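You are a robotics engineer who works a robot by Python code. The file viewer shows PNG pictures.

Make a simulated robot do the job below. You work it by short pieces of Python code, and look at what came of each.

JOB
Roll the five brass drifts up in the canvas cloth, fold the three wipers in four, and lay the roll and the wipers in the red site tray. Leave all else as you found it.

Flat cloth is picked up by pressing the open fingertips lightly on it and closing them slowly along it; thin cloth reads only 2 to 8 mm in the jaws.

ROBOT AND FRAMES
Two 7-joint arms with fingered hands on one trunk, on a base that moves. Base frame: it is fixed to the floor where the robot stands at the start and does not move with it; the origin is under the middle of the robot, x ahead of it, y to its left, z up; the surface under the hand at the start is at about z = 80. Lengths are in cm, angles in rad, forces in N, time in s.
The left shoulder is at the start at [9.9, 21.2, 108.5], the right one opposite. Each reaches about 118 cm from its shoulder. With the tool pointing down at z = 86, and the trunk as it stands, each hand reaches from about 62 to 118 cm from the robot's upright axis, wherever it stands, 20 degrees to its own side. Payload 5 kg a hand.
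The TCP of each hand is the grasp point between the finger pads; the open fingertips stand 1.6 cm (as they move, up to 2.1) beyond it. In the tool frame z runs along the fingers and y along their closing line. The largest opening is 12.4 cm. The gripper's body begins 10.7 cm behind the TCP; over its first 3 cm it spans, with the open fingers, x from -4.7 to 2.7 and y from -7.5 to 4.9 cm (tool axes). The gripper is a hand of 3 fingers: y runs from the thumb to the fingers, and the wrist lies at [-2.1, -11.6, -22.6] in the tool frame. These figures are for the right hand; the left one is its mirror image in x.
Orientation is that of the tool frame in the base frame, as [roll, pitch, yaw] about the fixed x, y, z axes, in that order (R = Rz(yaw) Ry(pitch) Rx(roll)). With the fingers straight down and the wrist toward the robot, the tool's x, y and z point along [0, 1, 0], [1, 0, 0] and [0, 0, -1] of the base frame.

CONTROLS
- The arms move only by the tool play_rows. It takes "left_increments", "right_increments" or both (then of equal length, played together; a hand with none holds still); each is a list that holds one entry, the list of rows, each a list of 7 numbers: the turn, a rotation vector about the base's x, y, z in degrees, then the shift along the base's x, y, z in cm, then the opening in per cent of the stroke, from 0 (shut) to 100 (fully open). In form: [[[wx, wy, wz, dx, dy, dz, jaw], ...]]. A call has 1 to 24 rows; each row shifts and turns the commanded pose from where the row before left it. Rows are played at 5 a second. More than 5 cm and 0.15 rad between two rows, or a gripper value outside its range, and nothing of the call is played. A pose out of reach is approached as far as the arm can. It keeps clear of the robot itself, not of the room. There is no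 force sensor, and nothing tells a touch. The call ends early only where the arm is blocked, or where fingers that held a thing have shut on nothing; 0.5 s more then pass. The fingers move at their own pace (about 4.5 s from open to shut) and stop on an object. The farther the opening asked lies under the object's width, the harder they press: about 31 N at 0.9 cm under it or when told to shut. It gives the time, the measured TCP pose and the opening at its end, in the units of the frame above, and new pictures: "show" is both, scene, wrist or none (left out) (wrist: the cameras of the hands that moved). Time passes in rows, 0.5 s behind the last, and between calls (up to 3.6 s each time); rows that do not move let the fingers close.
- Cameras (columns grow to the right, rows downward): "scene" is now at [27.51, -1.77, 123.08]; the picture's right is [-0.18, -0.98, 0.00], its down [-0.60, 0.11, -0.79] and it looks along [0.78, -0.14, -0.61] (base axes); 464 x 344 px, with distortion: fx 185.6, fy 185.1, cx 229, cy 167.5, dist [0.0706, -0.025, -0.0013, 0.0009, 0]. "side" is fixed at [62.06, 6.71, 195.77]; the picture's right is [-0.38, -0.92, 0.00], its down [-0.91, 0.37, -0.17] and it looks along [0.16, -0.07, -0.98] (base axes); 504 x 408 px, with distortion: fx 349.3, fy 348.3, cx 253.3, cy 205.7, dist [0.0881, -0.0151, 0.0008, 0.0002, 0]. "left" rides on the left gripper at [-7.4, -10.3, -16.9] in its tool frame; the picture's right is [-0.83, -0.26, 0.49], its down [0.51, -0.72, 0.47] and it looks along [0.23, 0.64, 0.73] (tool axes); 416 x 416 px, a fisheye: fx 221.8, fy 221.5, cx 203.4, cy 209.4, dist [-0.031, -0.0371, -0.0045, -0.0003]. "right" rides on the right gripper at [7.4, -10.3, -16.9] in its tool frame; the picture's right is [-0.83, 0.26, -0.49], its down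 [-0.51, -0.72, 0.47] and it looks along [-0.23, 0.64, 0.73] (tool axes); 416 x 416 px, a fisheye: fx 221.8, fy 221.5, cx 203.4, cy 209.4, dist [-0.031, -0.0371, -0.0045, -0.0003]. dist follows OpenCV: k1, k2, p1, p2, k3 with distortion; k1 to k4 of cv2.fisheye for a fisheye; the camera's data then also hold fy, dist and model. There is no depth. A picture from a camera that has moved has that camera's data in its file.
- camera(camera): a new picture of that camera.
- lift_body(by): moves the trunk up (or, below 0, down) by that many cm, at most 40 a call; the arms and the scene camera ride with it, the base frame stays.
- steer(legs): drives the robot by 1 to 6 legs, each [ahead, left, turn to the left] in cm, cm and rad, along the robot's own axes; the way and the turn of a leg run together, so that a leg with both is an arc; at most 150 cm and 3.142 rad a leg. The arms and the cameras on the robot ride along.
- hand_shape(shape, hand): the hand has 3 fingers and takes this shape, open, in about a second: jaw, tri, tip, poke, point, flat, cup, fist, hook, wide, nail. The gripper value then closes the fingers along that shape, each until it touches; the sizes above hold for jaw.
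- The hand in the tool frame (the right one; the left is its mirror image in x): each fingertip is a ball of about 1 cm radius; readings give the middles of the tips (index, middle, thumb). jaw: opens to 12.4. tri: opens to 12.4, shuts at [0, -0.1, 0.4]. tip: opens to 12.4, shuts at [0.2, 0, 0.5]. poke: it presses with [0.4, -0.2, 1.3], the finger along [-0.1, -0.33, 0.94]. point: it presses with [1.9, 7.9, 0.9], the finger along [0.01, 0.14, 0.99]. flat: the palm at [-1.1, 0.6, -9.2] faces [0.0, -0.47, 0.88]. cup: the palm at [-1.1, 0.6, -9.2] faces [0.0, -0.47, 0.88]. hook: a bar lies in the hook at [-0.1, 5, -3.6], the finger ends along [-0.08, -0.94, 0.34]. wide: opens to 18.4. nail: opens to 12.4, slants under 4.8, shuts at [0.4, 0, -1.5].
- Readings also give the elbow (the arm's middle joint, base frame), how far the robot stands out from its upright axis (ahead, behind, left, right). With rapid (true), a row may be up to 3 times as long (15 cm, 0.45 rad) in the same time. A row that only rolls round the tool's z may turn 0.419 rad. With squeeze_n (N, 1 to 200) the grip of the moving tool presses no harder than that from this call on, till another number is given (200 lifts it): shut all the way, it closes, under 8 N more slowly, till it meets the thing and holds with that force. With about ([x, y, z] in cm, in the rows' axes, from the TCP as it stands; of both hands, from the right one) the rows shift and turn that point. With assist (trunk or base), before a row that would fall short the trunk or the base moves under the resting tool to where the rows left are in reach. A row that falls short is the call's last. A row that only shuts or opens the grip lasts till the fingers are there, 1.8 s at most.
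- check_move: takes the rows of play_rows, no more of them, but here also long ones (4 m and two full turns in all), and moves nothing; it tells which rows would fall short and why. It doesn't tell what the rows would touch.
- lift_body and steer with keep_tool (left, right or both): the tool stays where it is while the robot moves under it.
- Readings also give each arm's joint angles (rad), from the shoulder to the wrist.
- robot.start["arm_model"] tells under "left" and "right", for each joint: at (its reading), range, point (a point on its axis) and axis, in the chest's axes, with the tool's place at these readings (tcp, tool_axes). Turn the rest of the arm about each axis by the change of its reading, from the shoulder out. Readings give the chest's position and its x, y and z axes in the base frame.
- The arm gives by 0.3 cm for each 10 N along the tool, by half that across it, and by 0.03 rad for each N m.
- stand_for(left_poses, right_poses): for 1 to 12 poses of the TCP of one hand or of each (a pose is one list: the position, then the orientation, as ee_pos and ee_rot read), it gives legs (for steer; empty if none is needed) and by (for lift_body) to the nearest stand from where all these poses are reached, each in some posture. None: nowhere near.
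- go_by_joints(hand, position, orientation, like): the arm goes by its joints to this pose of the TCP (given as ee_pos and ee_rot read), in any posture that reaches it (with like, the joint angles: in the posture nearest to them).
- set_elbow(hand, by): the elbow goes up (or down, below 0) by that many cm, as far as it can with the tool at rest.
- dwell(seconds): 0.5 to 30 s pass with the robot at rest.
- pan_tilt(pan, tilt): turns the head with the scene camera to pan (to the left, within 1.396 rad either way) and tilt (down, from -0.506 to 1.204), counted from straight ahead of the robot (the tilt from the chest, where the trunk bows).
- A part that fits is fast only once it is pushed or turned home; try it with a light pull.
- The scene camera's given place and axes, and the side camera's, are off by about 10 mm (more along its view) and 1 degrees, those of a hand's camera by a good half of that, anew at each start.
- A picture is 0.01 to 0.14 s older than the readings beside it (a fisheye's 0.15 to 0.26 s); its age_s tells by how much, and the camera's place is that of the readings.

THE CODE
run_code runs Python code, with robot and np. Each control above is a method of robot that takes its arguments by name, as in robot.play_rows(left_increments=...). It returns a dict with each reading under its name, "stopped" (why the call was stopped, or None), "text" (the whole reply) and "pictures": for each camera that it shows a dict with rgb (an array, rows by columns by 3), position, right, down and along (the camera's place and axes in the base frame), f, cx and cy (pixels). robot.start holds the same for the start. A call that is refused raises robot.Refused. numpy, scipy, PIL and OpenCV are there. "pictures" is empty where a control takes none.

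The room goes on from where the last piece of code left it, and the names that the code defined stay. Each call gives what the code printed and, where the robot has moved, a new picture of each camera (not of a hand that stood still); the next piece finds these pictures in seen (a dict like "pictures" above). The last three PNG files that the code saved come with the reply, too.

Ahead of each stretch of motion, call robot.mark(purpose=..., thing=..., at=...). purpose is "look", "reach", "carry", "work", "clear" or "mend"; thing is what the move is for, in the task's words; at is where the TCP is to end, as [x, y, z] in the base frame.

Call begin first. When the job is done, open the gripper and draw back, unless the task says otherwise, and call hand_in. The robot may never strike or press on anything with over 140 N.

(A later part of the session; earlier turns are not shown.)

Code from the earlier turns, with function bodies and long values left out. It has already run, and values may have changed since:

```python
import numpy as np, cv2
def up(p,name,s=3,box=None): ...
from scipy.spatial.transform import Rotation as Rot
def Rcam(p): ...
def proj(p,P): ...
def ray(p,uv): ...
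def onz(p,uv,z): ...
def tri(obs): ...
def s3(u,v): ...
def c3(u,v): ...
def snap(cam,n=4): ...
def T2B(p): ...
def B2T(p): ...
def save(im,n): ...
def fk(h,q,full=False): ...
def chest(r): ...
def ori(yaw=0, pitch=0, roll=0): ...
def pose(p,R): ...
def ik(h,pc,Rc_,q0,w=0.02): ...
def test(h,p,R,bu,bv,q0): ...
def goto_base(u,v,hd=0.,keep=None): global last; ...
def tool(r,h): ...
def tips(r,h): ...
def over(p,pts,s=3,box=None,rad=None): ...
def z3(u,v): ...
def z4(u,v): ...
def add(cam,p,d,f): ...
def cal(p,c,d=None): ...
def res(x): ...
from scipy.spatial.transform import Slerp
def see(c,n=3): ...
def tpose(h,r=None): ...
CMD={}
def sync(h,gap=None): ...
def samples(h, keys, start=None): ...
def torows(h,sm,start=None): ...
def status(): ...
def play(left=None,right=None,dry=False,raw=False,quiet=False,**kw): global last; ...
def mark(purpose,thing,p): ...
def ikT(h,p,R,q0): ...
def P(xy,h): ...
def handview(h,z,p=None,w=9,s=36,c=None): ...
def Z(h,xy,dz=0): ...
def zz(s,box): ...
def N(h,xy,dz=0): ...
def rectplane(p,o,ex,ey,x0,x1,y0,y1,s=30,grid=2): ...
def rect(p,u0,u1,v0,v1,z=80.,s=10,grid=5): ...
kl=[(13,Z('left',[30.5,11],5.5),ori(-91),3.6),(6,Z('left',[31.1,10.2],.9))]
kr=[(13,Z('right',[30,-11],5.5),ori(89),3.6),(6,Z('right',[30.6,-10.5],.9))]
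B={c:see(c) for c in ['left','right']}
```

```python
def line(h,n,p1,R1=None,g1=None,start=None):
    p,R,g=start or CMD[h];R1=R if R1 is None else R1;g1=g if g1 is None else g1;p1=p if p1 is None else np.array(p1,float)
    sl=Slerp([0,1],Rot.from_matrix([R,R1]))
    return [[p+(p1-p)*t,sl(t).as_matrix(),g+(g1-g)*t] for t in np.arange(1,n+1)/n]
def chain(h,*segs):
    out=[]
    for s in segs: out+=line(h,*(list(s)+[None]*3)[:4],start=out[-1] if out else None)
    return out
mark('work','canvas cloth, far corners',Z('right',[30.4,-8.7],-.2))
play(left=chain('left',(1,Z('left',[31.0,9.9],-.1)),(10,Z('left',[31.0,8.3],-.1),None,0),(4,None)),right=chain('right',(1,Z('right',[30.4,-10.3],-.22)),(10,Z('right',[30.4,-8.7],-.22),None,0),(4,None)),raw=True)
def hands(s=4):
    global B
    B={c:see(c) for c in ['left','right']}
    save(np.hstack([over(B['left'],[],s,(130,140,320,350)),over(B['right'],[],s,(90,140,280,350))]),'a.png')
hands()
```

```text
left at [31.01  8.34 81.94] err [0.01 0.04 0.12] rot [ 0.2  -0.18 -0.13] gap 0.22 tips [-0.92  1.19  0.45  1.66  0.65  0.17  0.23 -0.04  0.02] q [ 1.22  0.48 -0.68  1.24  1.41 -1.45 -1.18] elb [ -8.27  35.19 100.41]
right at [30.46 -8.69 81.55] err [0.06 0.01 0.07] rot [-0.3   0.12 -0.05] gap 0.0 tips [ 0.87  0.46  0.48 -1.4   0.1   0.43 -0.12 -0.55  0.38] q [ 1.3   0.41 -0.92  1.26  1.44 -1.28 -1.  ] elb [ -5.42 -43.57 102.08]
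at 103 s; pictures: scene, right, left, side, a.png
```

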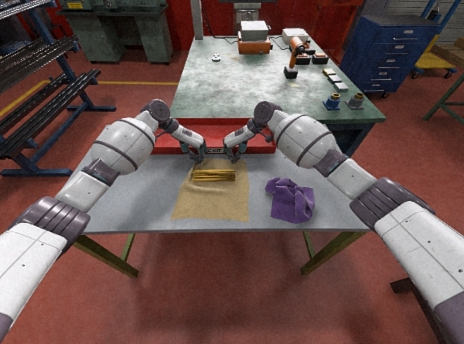

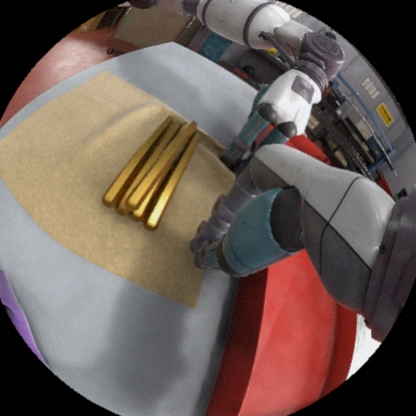

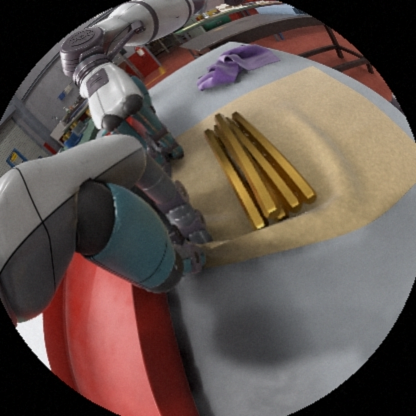

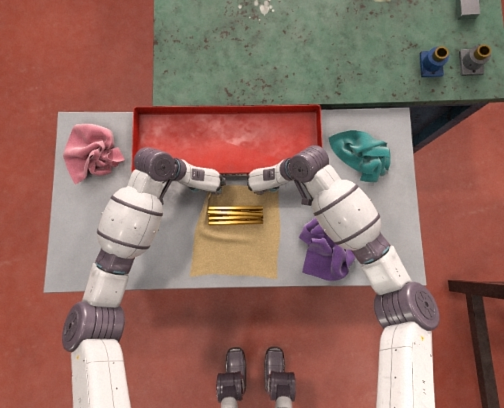

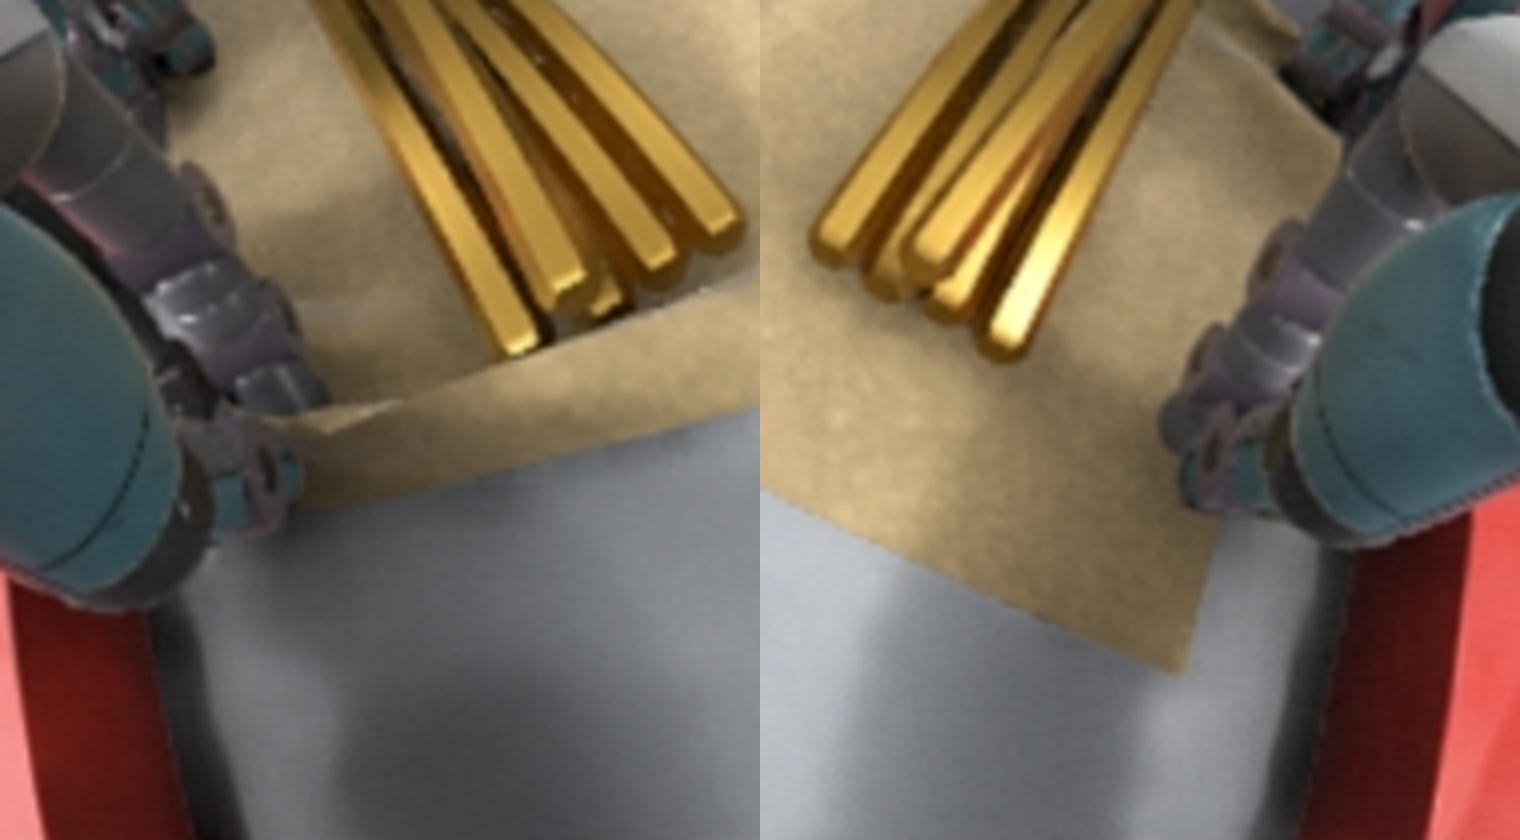

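```python
mark('mend','canvas cloth, far right corner',Z('right',[30.4,-10.3],-.55))
play(right=[(7,Z('right',[30.4,-10.3],.1),None,3.6),(3,Z('right',[30.4,-10.3],-.6))])
```

```text
left at [30.92  8.35 81.96] err [-0.08  0.05  0.14] rot [ 0.2  -0.18 -0.13] gap 0.2 tips [-0.92  1.19  0.45  1.66  0.65  0.17  0.23 -0.04  0.02] q [ 1.21  0.48 -0.68  1.24  1.41 -1.45 -1.18] elb [ -8.27  35.19 100.41]
right at [ 30.52 -10.24  81.56] err [0.12 0.06 0.46] rot [-0.31 -0.11 -0.05] gap 3.56 tips [ 0.74  2.72  0.45 -1.47  2.73  0.52  0.04 -2.91  0.45] q [ 1.3   0.43 -0.91  1.26  1.44 -1.29 -1.02] elb [ -5.86 -44.36 102.1 ]
at 107 s; pictures: scene, right, side
```

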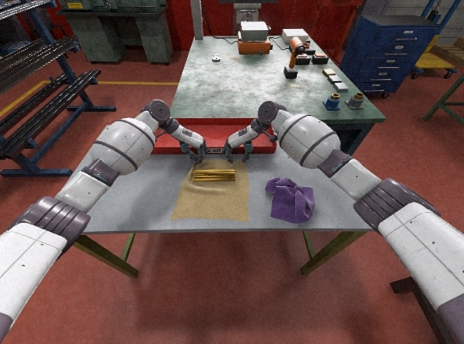

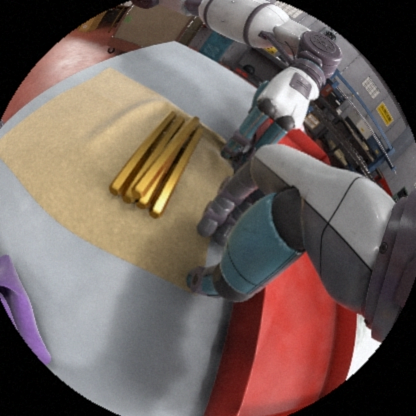

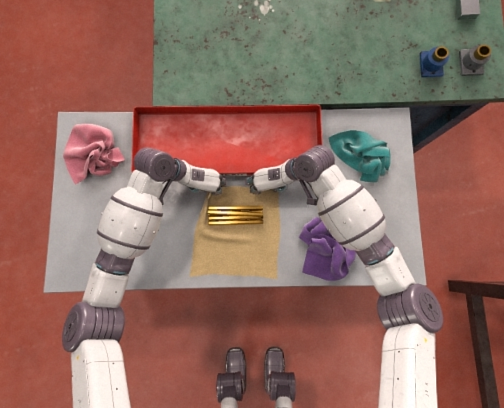

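```python
play(right=chain('right',(2,Z('right',[30.4,-10.3],-.42),ori(89,3)),(10,Z('right',[30.4,-8.7],-.42),None,0),(4,None)),raw=True)
hands()
```

```text
left at [30.95  8.33 81.96] err [-0.05  0.03  0.14] rot [ 0.2  -0.18 -0.13] gap 0.2 tips [-0.92  1.19  0.45  1.66  0.65  0.17  0.23 -0.04  0.02] q [ 1.22  0.48 -0.68  1.24  1.41 -1.45 -1.18] elb [ -8.27  35.19 100.41]
right at [30.52 -8.56 81.37] err [0.12 0.14 0.09] rot [-0.16 -0.11 -0.1 ] gap 0.0 tips [ 1.65  0.26  0.3  -1.63  0.84  0.29 -0.35  0.1  -0.09] q [ 1.29  0.41 -0.89  1.26  1.45 -1.27 -1.03] elb [ -5.87 -43.53 101.5 ]
at 111 s; pictures: scene, right, side, a.png
```

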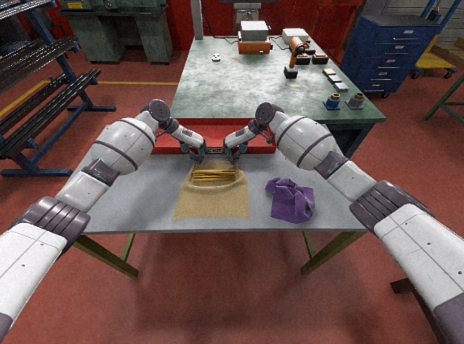

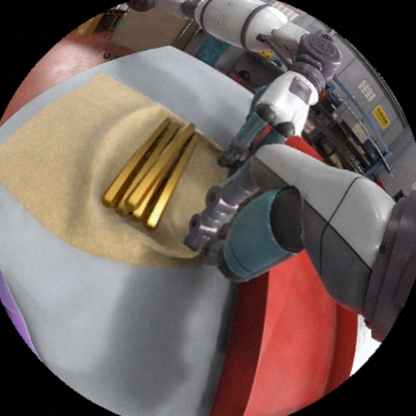

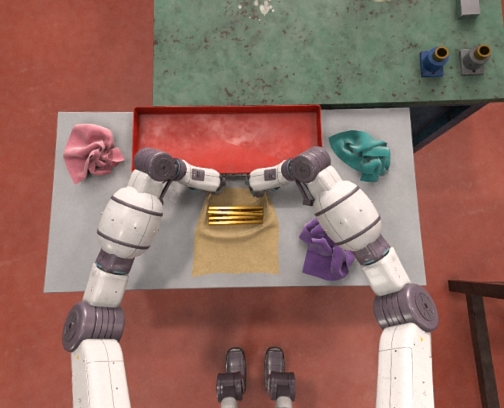

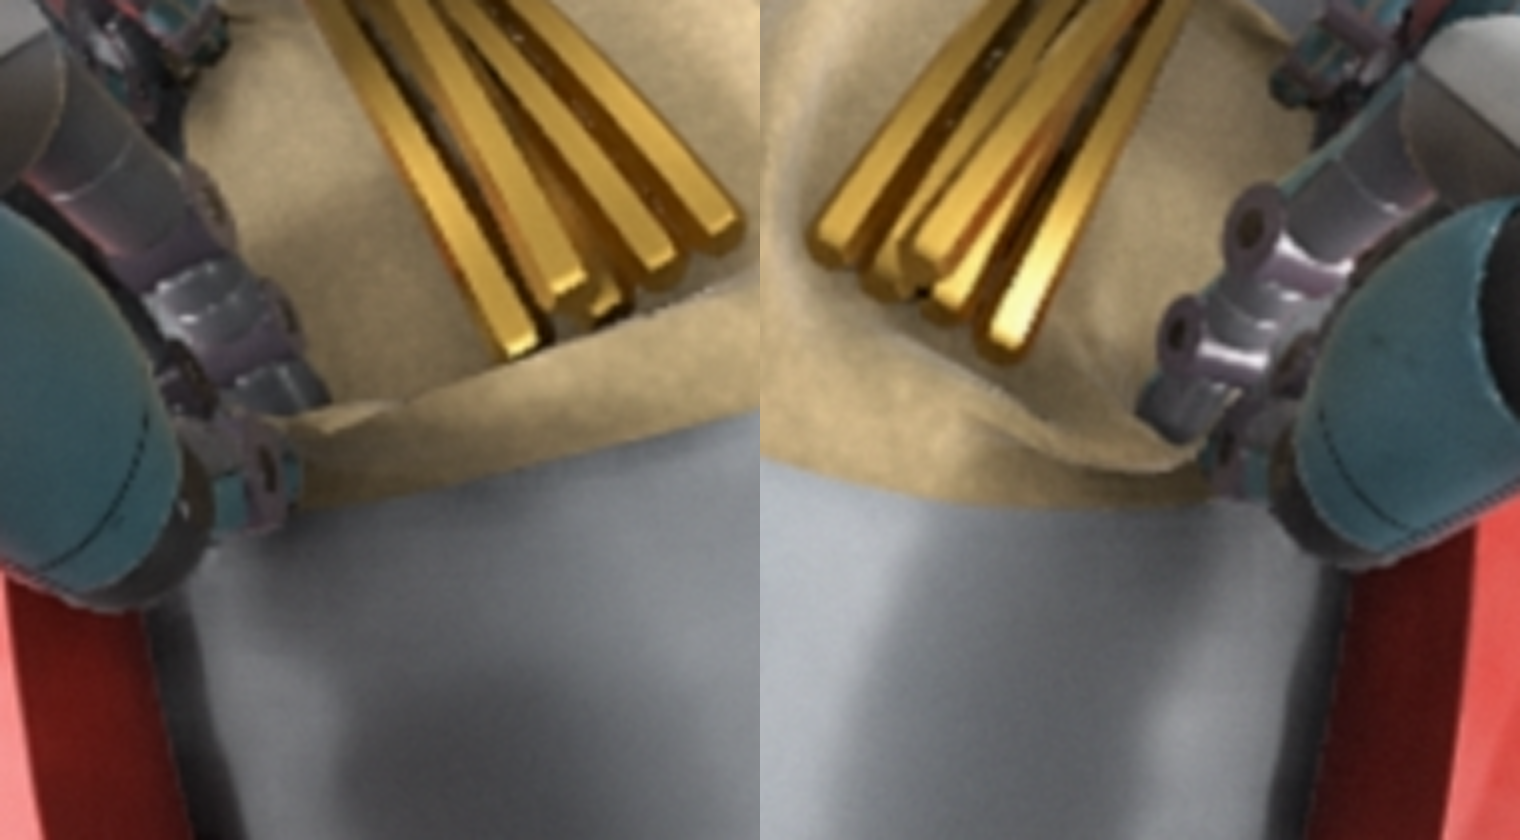

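```python
mark('work','canvas cloth: fold the flap over the drifts',Z('right',[19,-8.7],2))
def arc(h,v,pts): return [(n,Z(h,[u,v],dz)) for n,u,dz in pts]
play(left=arc('left',8.3,[(4,30.1,2.6),(4,27.4,4.4),(3,25,4.7)]),right=arc('right',-8.7,[(4,29.6,2.4),(4,27.0,4.2),(3,24.6,4.4)]))
hands()
```

```text
left at [25.08  8.35 86.59] err [ 0.08  0.05 -0.03] rot [-0.08  0.12 -0.18] gap 0.2 tips [-0.92  1.19  0.45  1.66  0.65  0.17  0.23 -0.04  0.02] q [ 1.15  0.58 -0.66  1.5   1.45 -1.48 -1.02] elb [-11.5   39.63 100.1 ]
right at [24.81 -8.63 86.25] err [0.21 0.07 0.15] rot [-0.16 -0.23 -0.1 ] gap 0.0 tips [ 1.59  0.21  0.28 -1.7   0.87  0.38 -0.23  0.39 -0.21] q [ 1.25  0.51 -0.89  1.52  1.44 -1.29 -0.85] elb [ -8.19 -48.06 101.69]
at 114 s; pictures: scene, right, left, side, a.png
```

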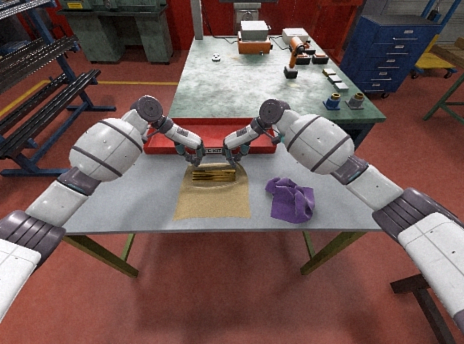

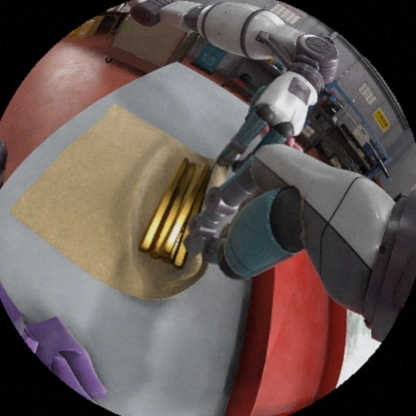

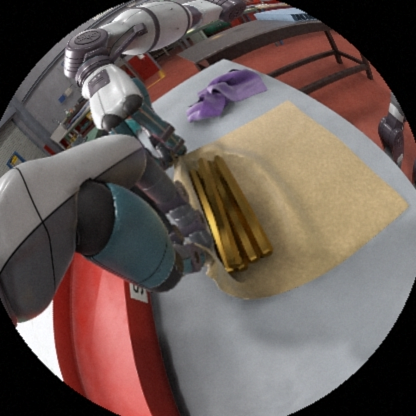

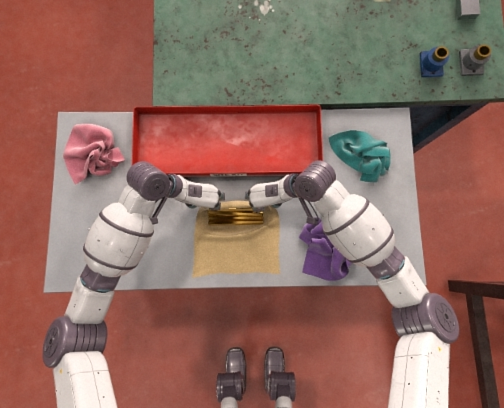

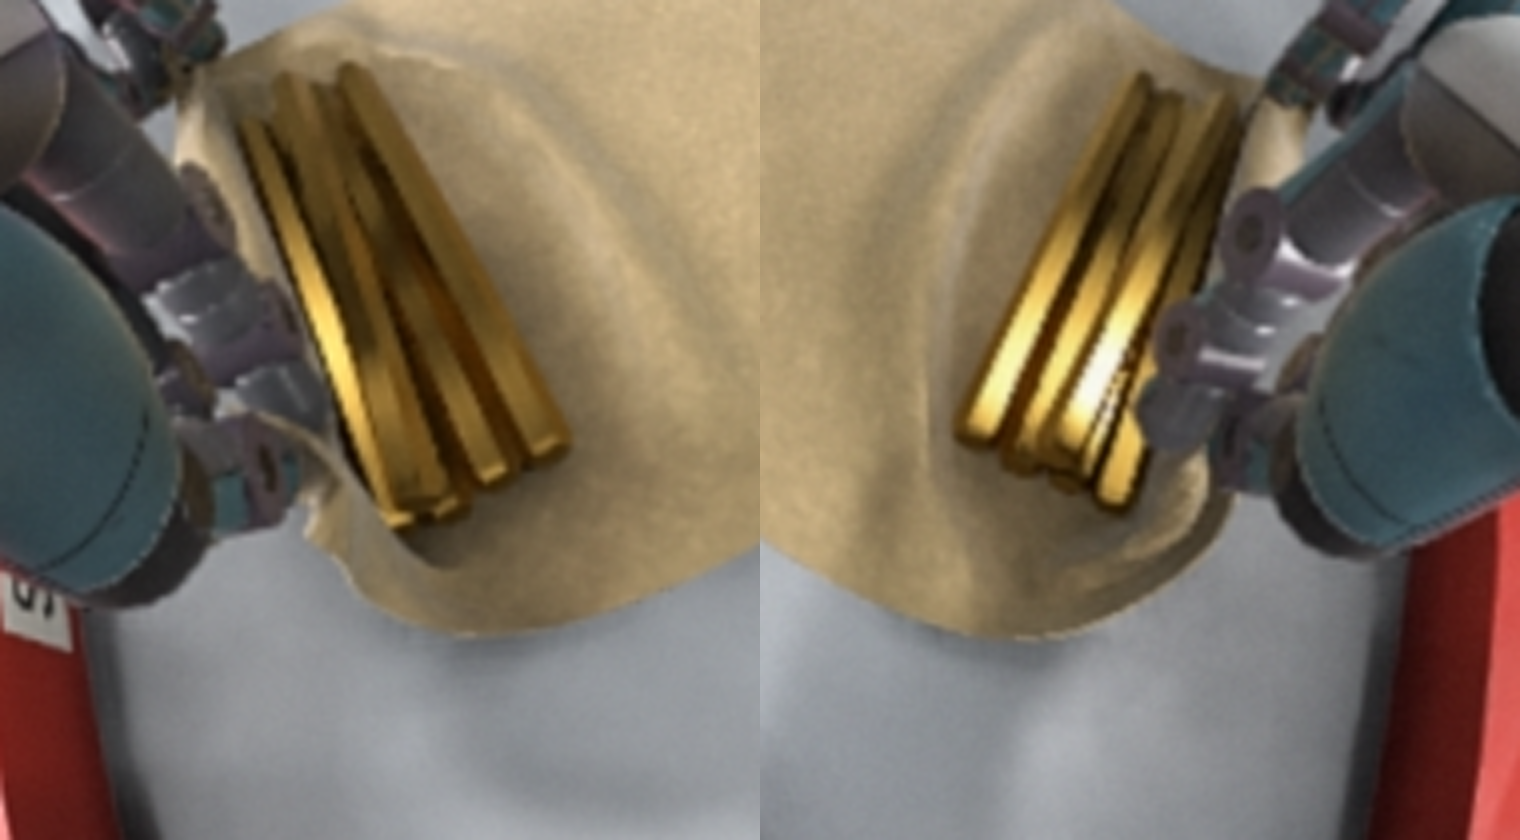

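```python
play(left=arc('left',8.3,[(4,21.8,4.1),(4,19.3,3.2)]),right=arc('right',-8.7,[(4,21.5,3.9),(4,19.0,3.0)]))
hands()
save(rect(see('side'),0,38,-20,20,z=81,s=22,grid=2),'b.png')
```

```text
left at [19.37  8.35 85.13] err [0.07 0.05 0.01] rot [-0.19  0.12 -0.18] gap 0.2 tips [-0.92  1.19  0.45  1.66  0.65  0.17  0.23 -0.04  0.02] q [ 1.04  0.65 -0.64  1.67  1.44 -1.44 -0.96] elb [-15.69  42.4   98.4 ]
right at [19.19 -8.65 84.84] err [0.19 0.05 0.14] rot [-0.1  -0.11 -0.05] gap 0.0 tips [ 1.67  0.11  0.32 -1.55  0.83  0.4  -0.23  0.39 -0.21] q [ 1.17  0.57 -0.89  1.68  1.41 -1.26 -0.78] elb [-11.42 -50.71  99.99]
at 116 s; pictures: scene, right, left, side, a.png, b.png
```

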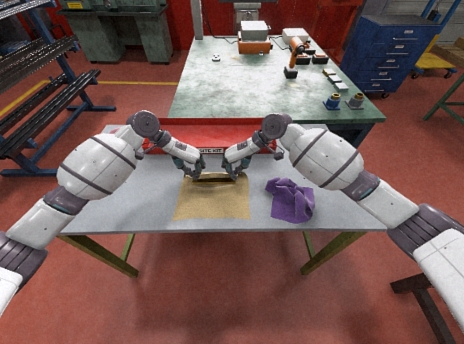

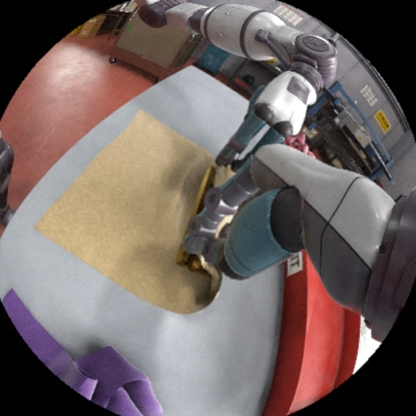

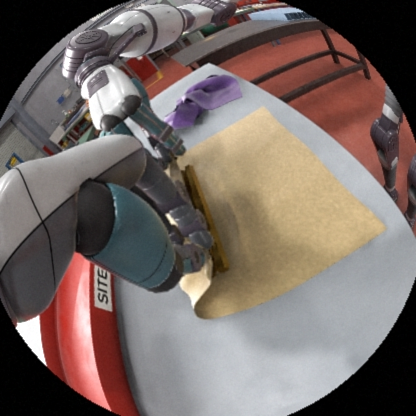

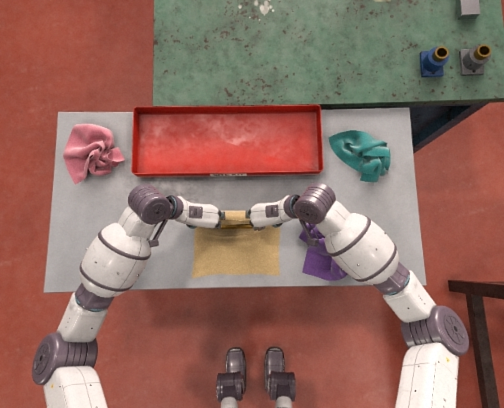

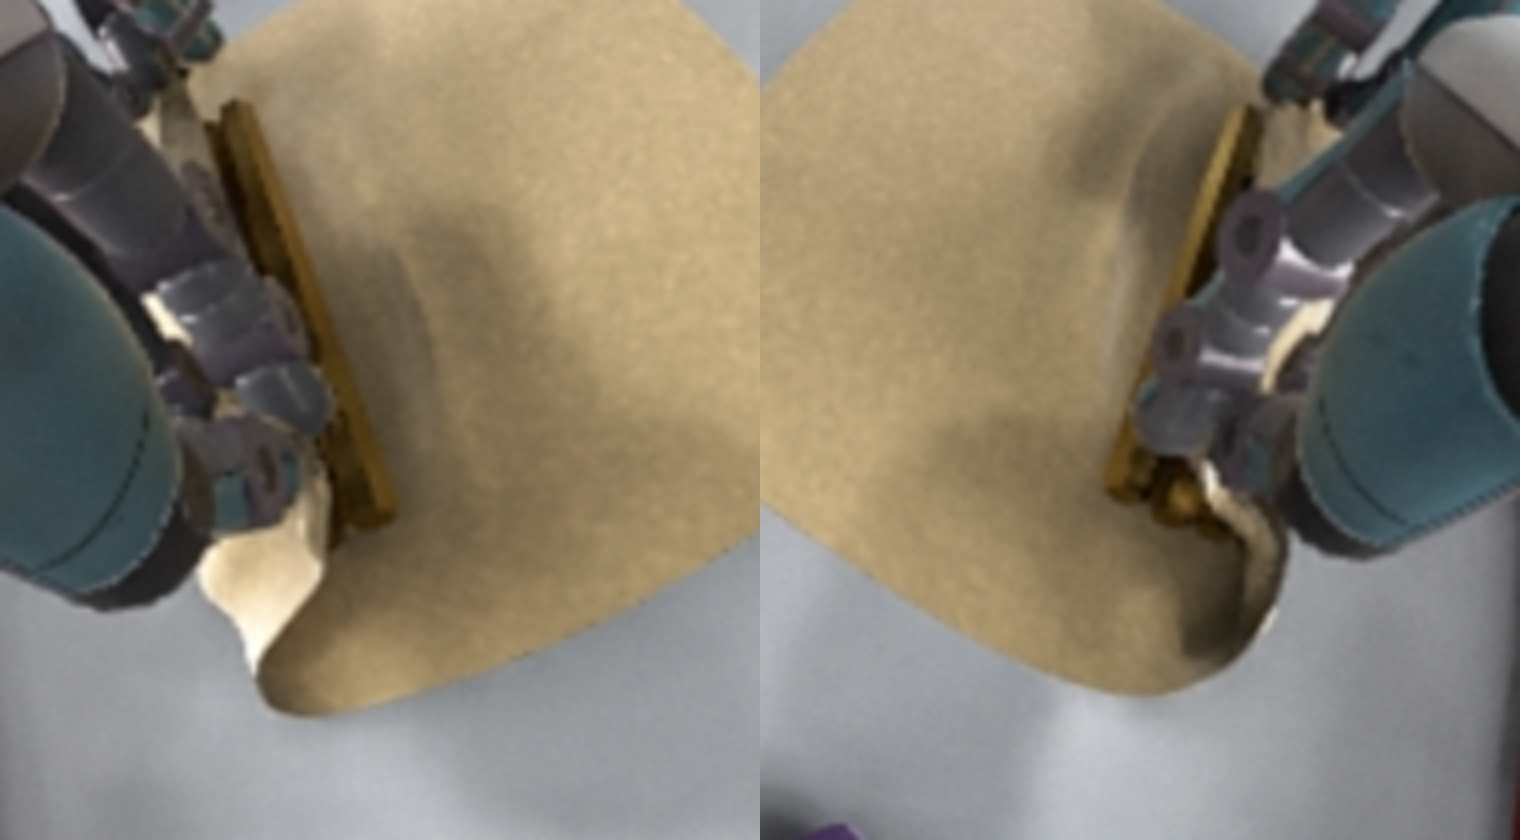

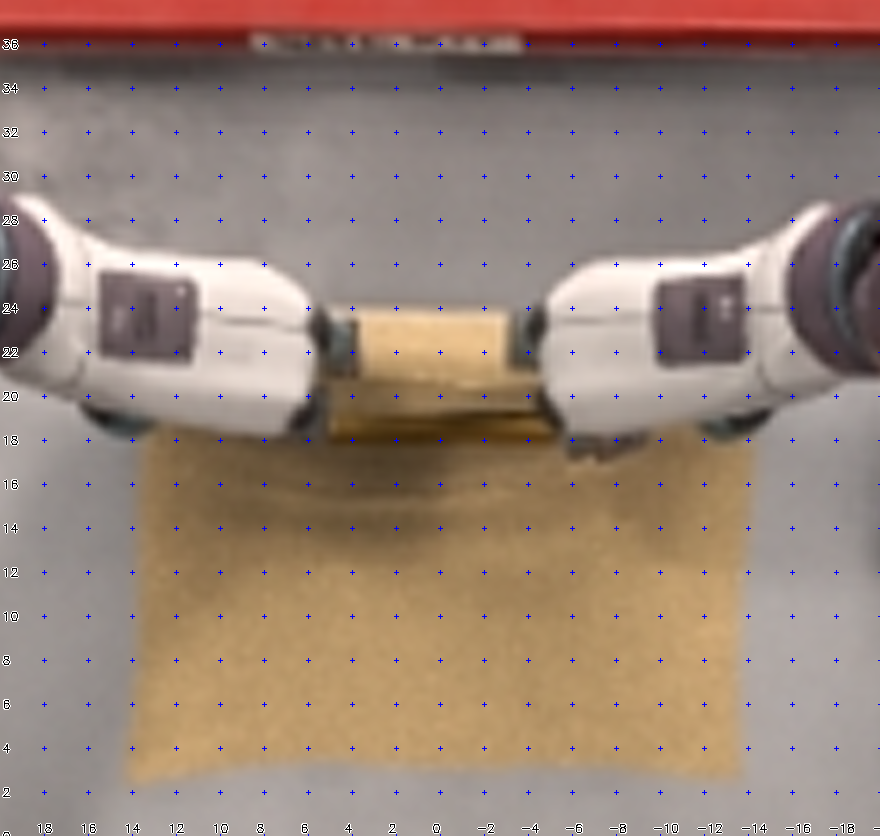

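```python
mark('work','canvas cloth: tuck the flap in front of the drifts',Z('right',[15,-8.7],.8))
play(left=arc('left',8.3,[(4,16.3,2.7),(4,15.0,1.3)]),right=arc('right',-8.7,[(4,16.0,2.5),(4,14.8,1.1)]))
hands()
save(rect(see('side'),0,38,-20,20,z=81,s=22,grid=2),'b.png')
save(over(see('scene',5),[],8,(150,130,280,230)),'c.png')
```

```text
left at [15.1   8.35 83.22] err [0.1  0.05 0.  ] rot [-0.19  0.12 -0.18] gap 0.2 tips [-0.47  1.32  0.52  1.59  0.71  0.32  0.48 -0.08 -0.05] q [ 0.96  0.69 -0.64  1.77  1.42 -1.4  -0.94] elb [-19.07  44.21  97.42]
right at [14.97 -8.64 83.05] err [0.17 0.06 0.25] rot [-0.1  -0.17  0.01] gap 0.0 tips [ 1.67  0.11  0.32 -1.55  0.83  0.4  -0.23  0.39 -0.21] q [ 1.1   0.62 -0.89  1.78  1.37 -1.23 -0.74] elb [-14.19 -52.45  98.79]
at 118 s; pictures: scene, right, left, side, a.png, b.png, c.png
```

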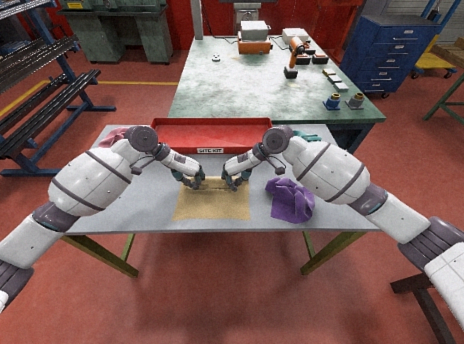

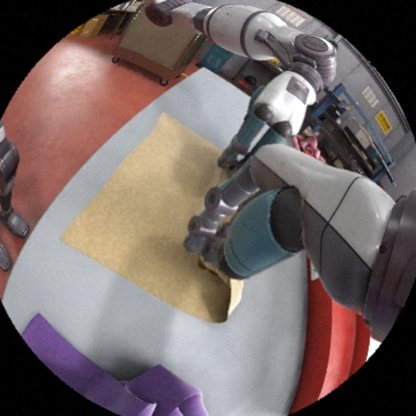

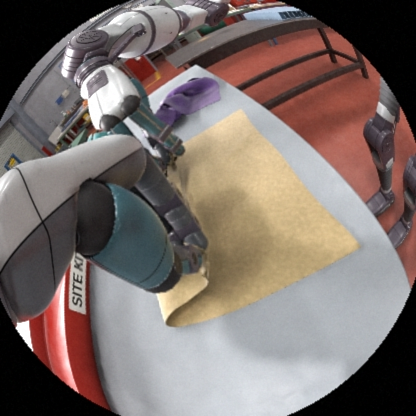

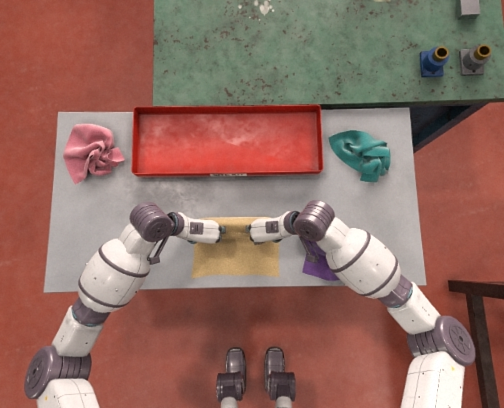

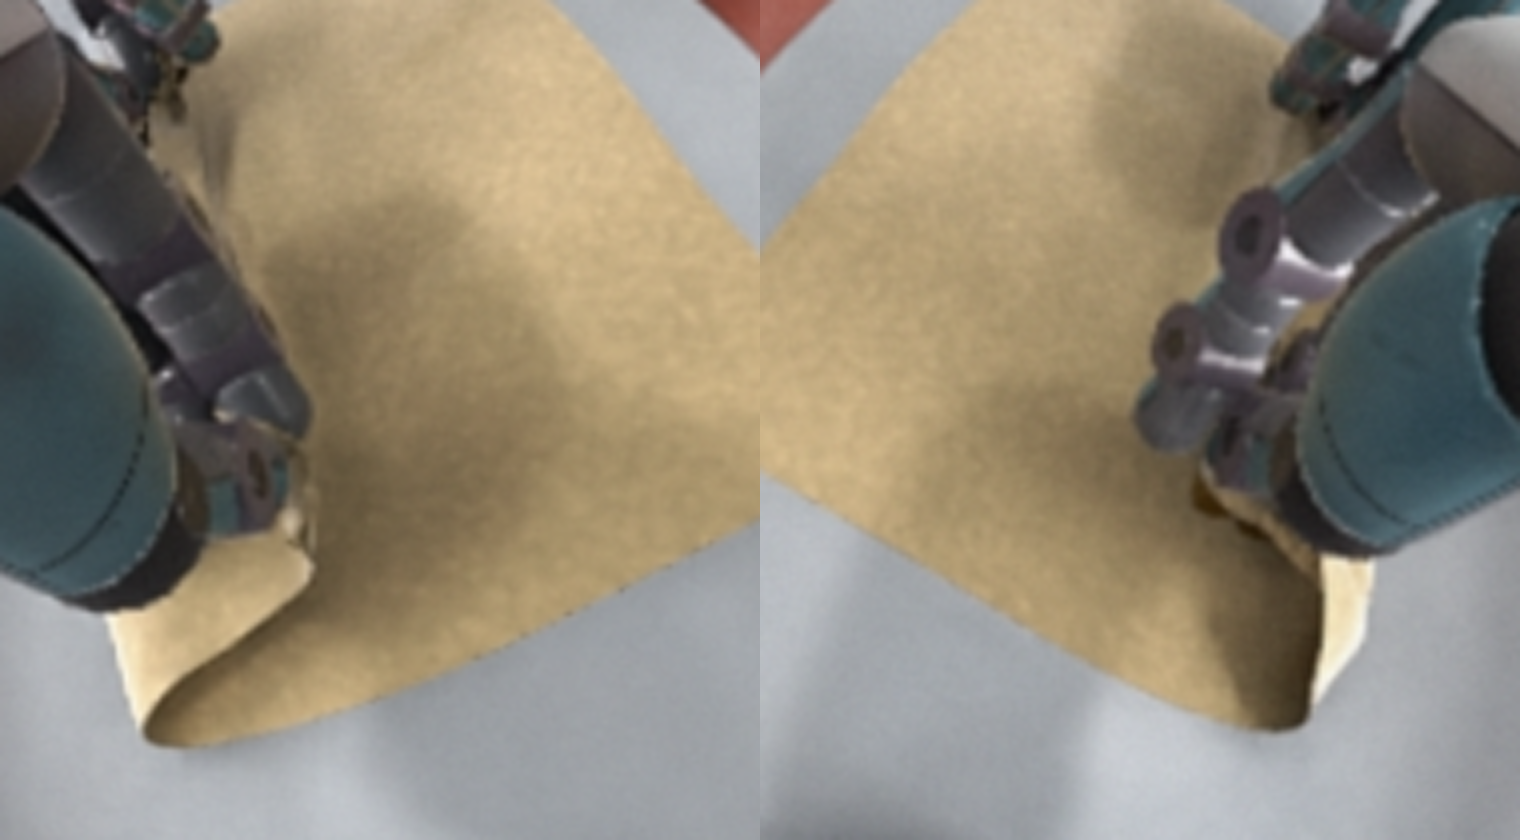

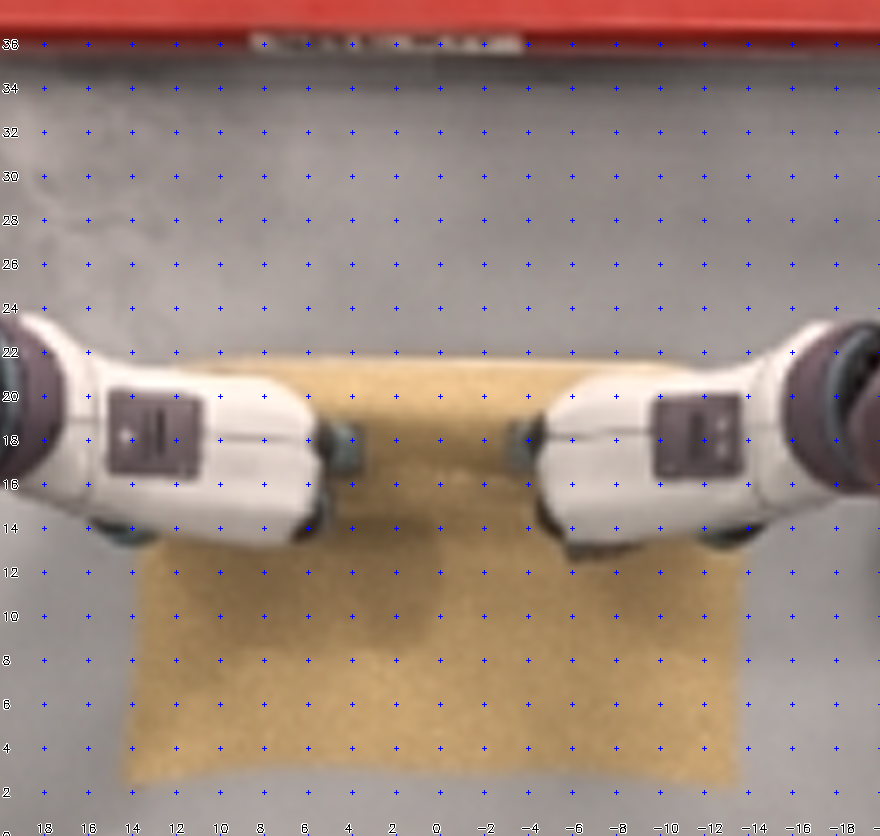

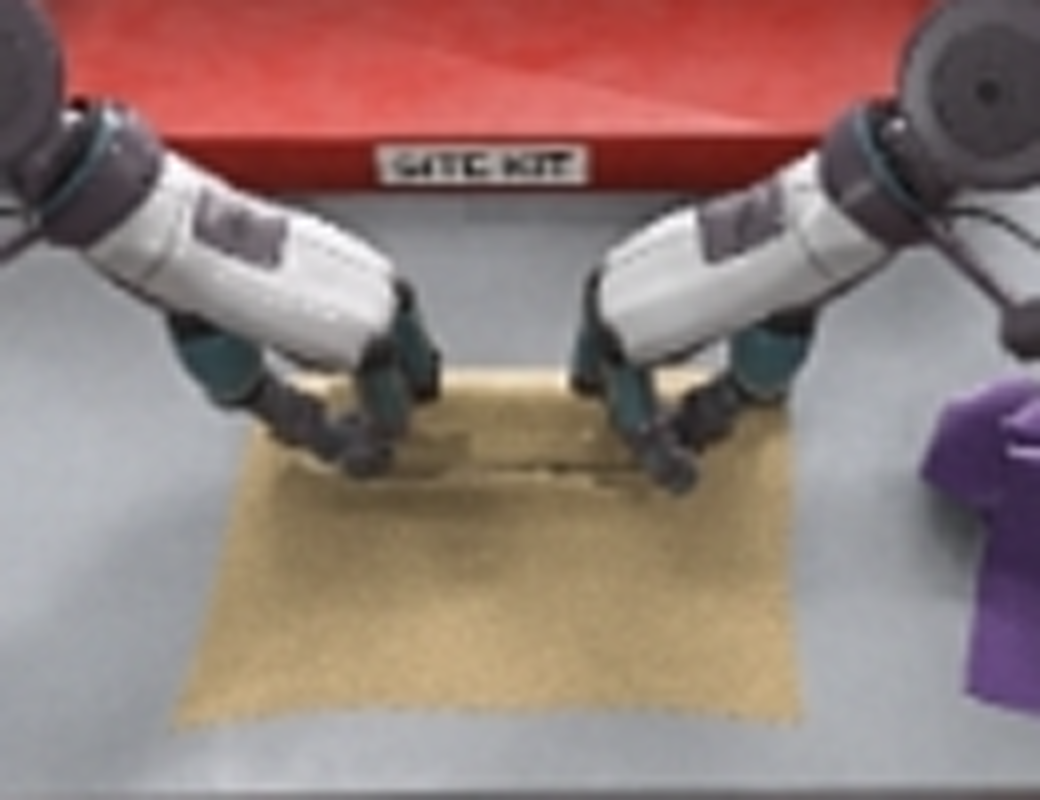

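```python
mark('clear','canvas cloth',Z('right',[12,-11],5))
play(left=chain('left',(8,Z('left',[14.8,10.1],1.2),None,3.6)),right=chain('right',(8,Z('right',[14.6,-10.5],1.15),None,3.6)),raw=True,quiet=True)
mark('reach','canvas cloth, near corners',Z('right',[3.5,-10],0))
play(left=[(4,Z('left',[13,10.6],4.5)),(7,Z('left',[3.8,10.6],2.0),ori(-91,2.5))],right=[(4,Z('right',[12.8,-10.7],4.5)),(7,Z('right',[3.8,-10.0],2.0),ori(89,3))])
B={c:see(c) for c in ['left','right']}
save(np.hstack([handview(h,80.1,B[h],w=9,s=36) for h in ['left','right']]),'a.png')
save(rect(see('side'),-2,36,-20,20,z=81,s=22,grid=2),'b.png')
save(over(see('scene',5),[],8,(150,130,280,230)),'c.png')
```

```text
left at [ 3.86 10.62 83.9 ] err [ 0.06  0.02 -0.02] rot [-0.11 -0.11 -0.07] gap 3.63 tips [-0.81  2.68  0.47  1.53  2.81  0.38  0.   -2.91  0.39] q [ 0.75  0.88 -0.57  2.06  1.46 -1.3  -0.86] elb [-27.83  50.87  99.31]
right at [ 3.99 -9.94 83.84] err [0.19 0.06 0.14] rot [ 0.01 -0.11 -0.05] gap 3.5 tips [ 0.86  2.79  0.49 -1.66  2.7   0.47 -0.01 -2.92  0.39] q [ 0.98  0.76 -0.9   2.07  1.31 -1.18 -0.59] elb [-20.23 -57.92  99.1 ]
at 123 s; pictures: scene, right, left, side, a.png, b.png, c.png
```

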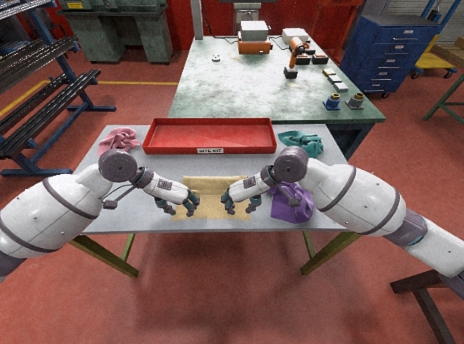

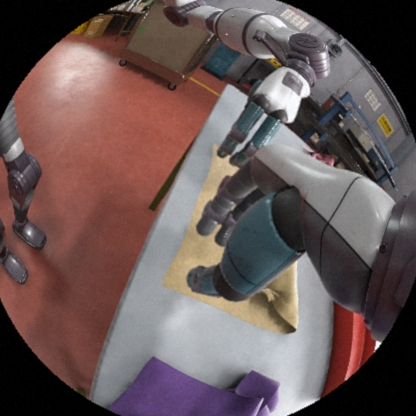

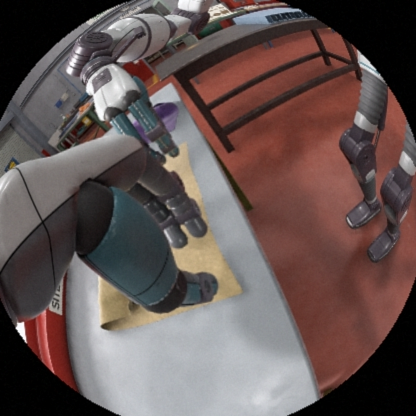

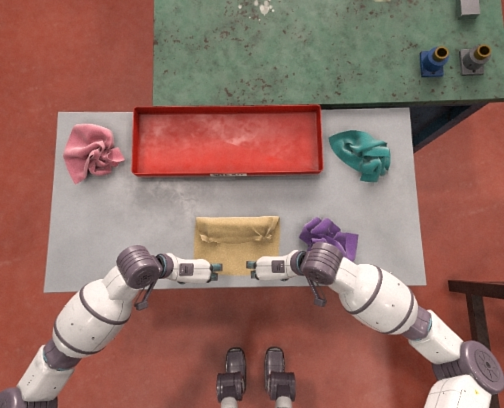

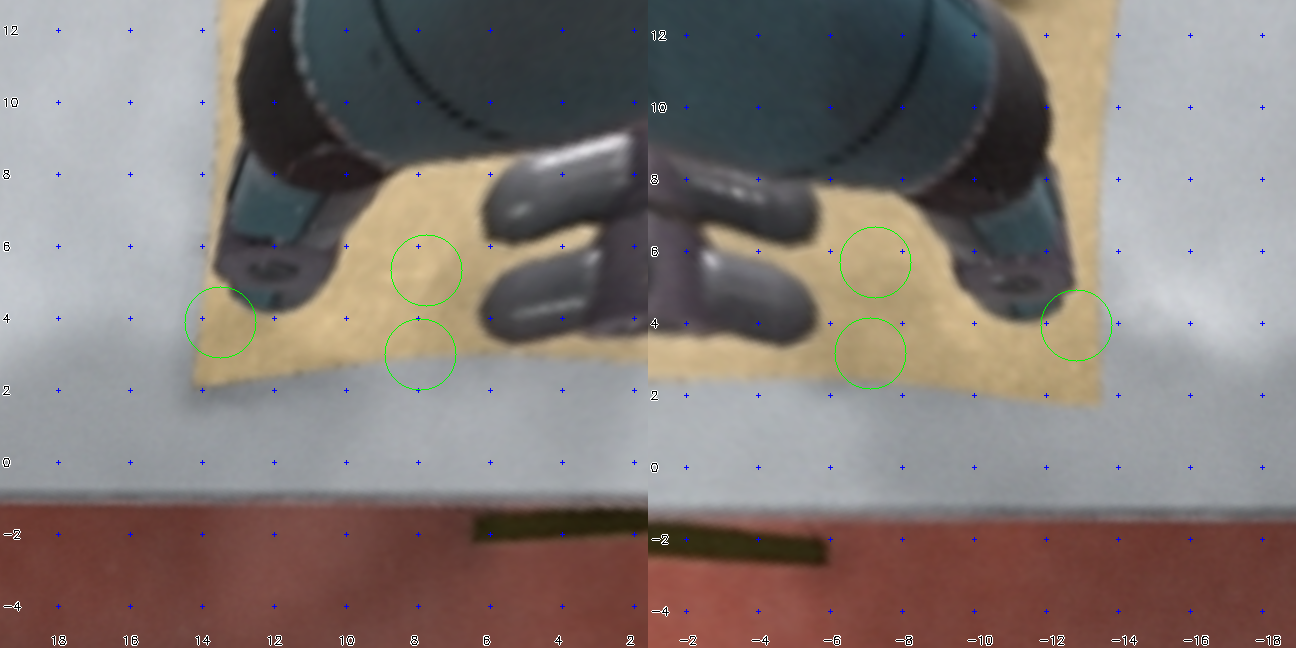

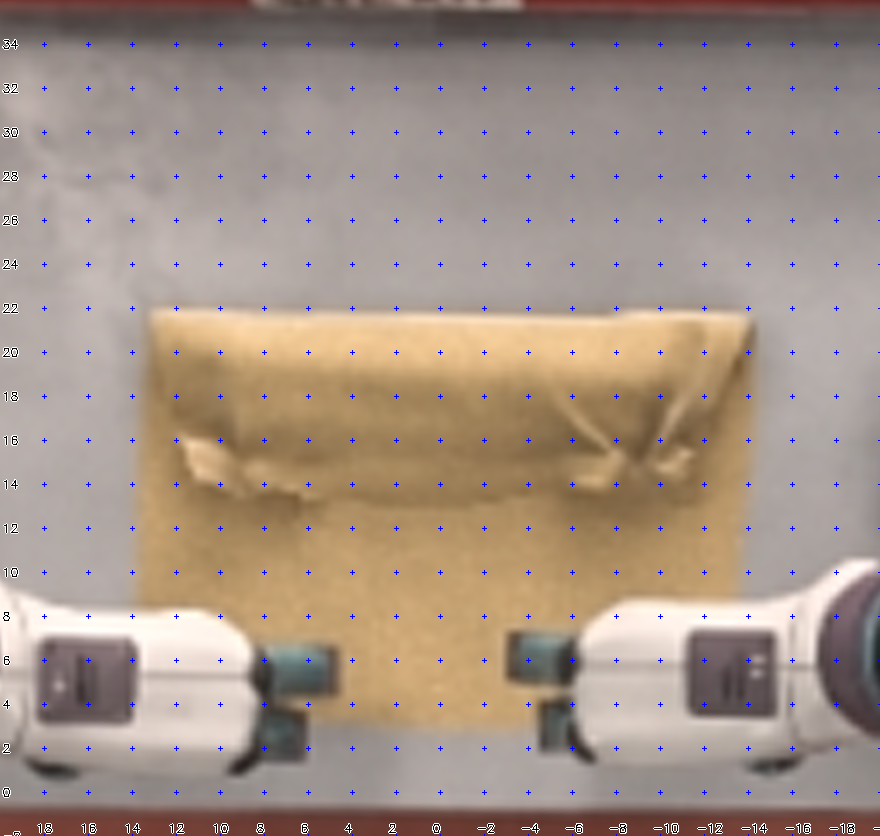

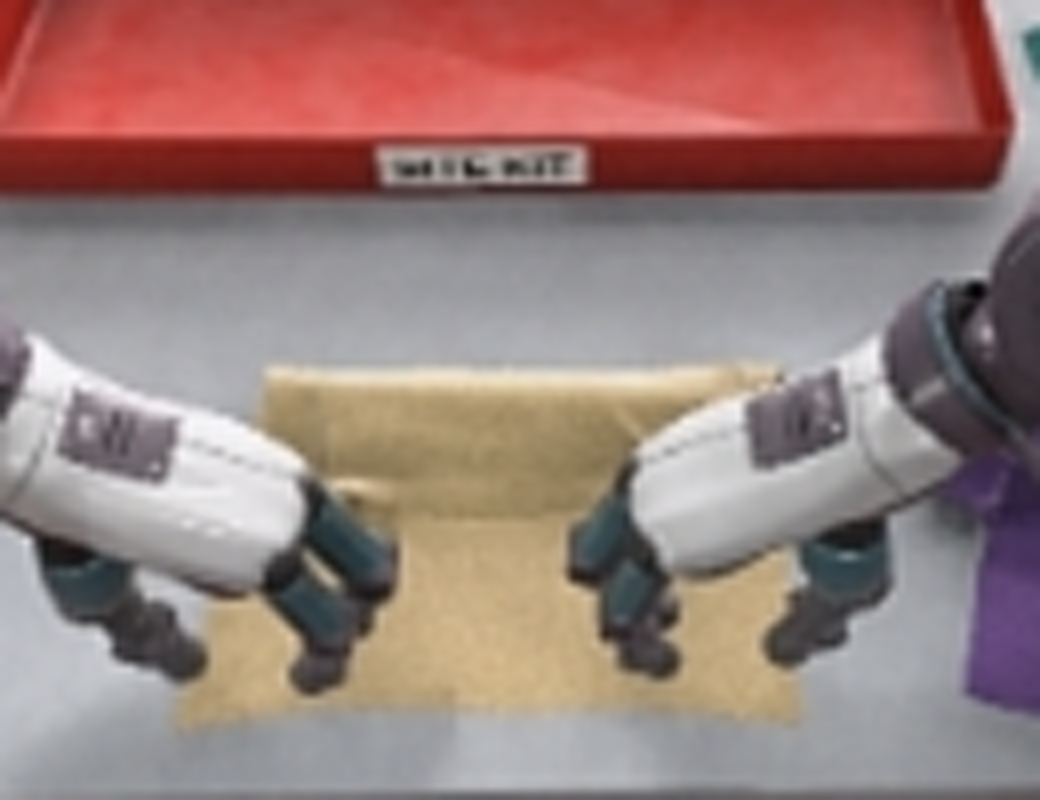

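```python
play(left=[(4,Z('left',[4.0,10.3],-.15))],right=[(4,Z('right',[3.5,-9.8],-.45))])
```

```text
left at [ 4.02 10.32 81.94] err [0.02 0.02 0.17] rot [-0.   -0.17 -0.07] gap 3.65 tips [-0.81  2.68  0.47  1.53  2.81  0.38  0.01 -2.91  0.29] q [ 0.74  0.86 -0.58  2.03  1.44 -1.28 -0.89] elb [-28.03  50.27  98.61]
right at [ 3.64 -9.76 81.73] err [0.14 0.04 0.48] rot [-0.28 -0.22 -0.05] gap 3.56 tips [ 0.86  2.79  0.49 -1.66  2.7   0.47  0.01 -2.78  0.31] q [ 0.96  0.75 -0.91  2.05  1.28 -1.16 -0.61] elb [-20.77 -57.62  98.3 ]
at 124 s; pictures: scene, right, left, side
```

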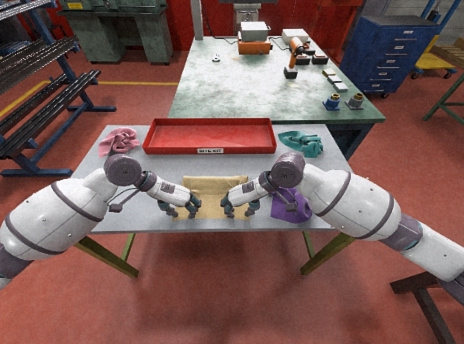

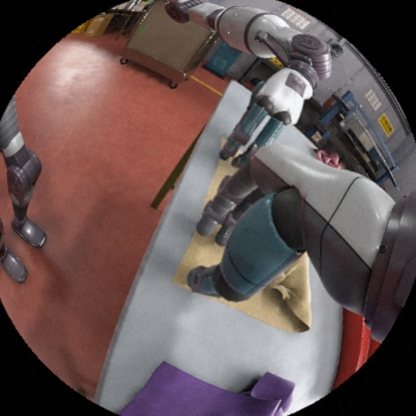

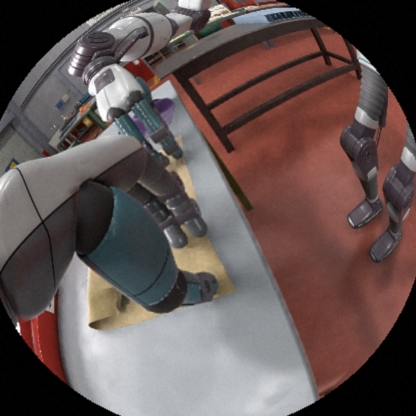

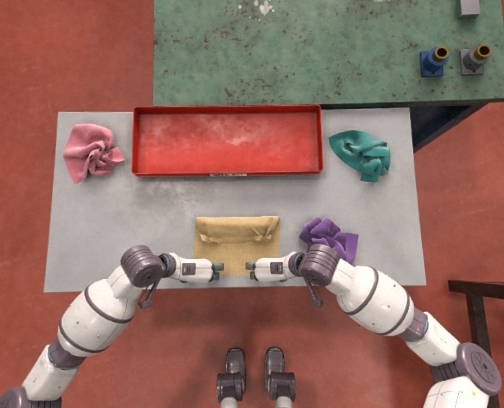

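```python
mark('work','canvas cloth, near corners',Z('right',[3.5,-8.2],-.35))
play(left=chain('left',(10,Z('left',[4.0,8.7],-.17),None,0),(4,None)),right=chain('right',(10,Z('right',[3.5,-8.2],-.38),None,0),(4,None)),raw=True,squeeze_n=12)
hands()
```

```text
left at [ 4.05  8.76 81.83] err [0.05 0.06 0.08] rot [-0.11 -0.11 -0.07] gap 0.86 tips [-0.8   1.15  0.39  1.46  0.94  0.26 -0.1  -0.81  0.18] q [ 0.75  0.83 -0.6   2.04  1.41 -1.28 -0.86] elb [-27.36  49.44  97.9 ]
right at [ 3.57 -8.13 81.46] err [0.07 0.07 0.14] rot [ 0.01 -0.11 -0.05] gap 1.43 tips [ 0.78  1.27  0.34 -1.53  1.28  0.23  0.13 -0.68  0.02] q [ 0.96  0.72 -0.92  2.05  1.26 -1.16 -0.59] elb [-20.23 -56.53  97.61]
at 128 s; pictures: scene, right, left, side, a.png
```

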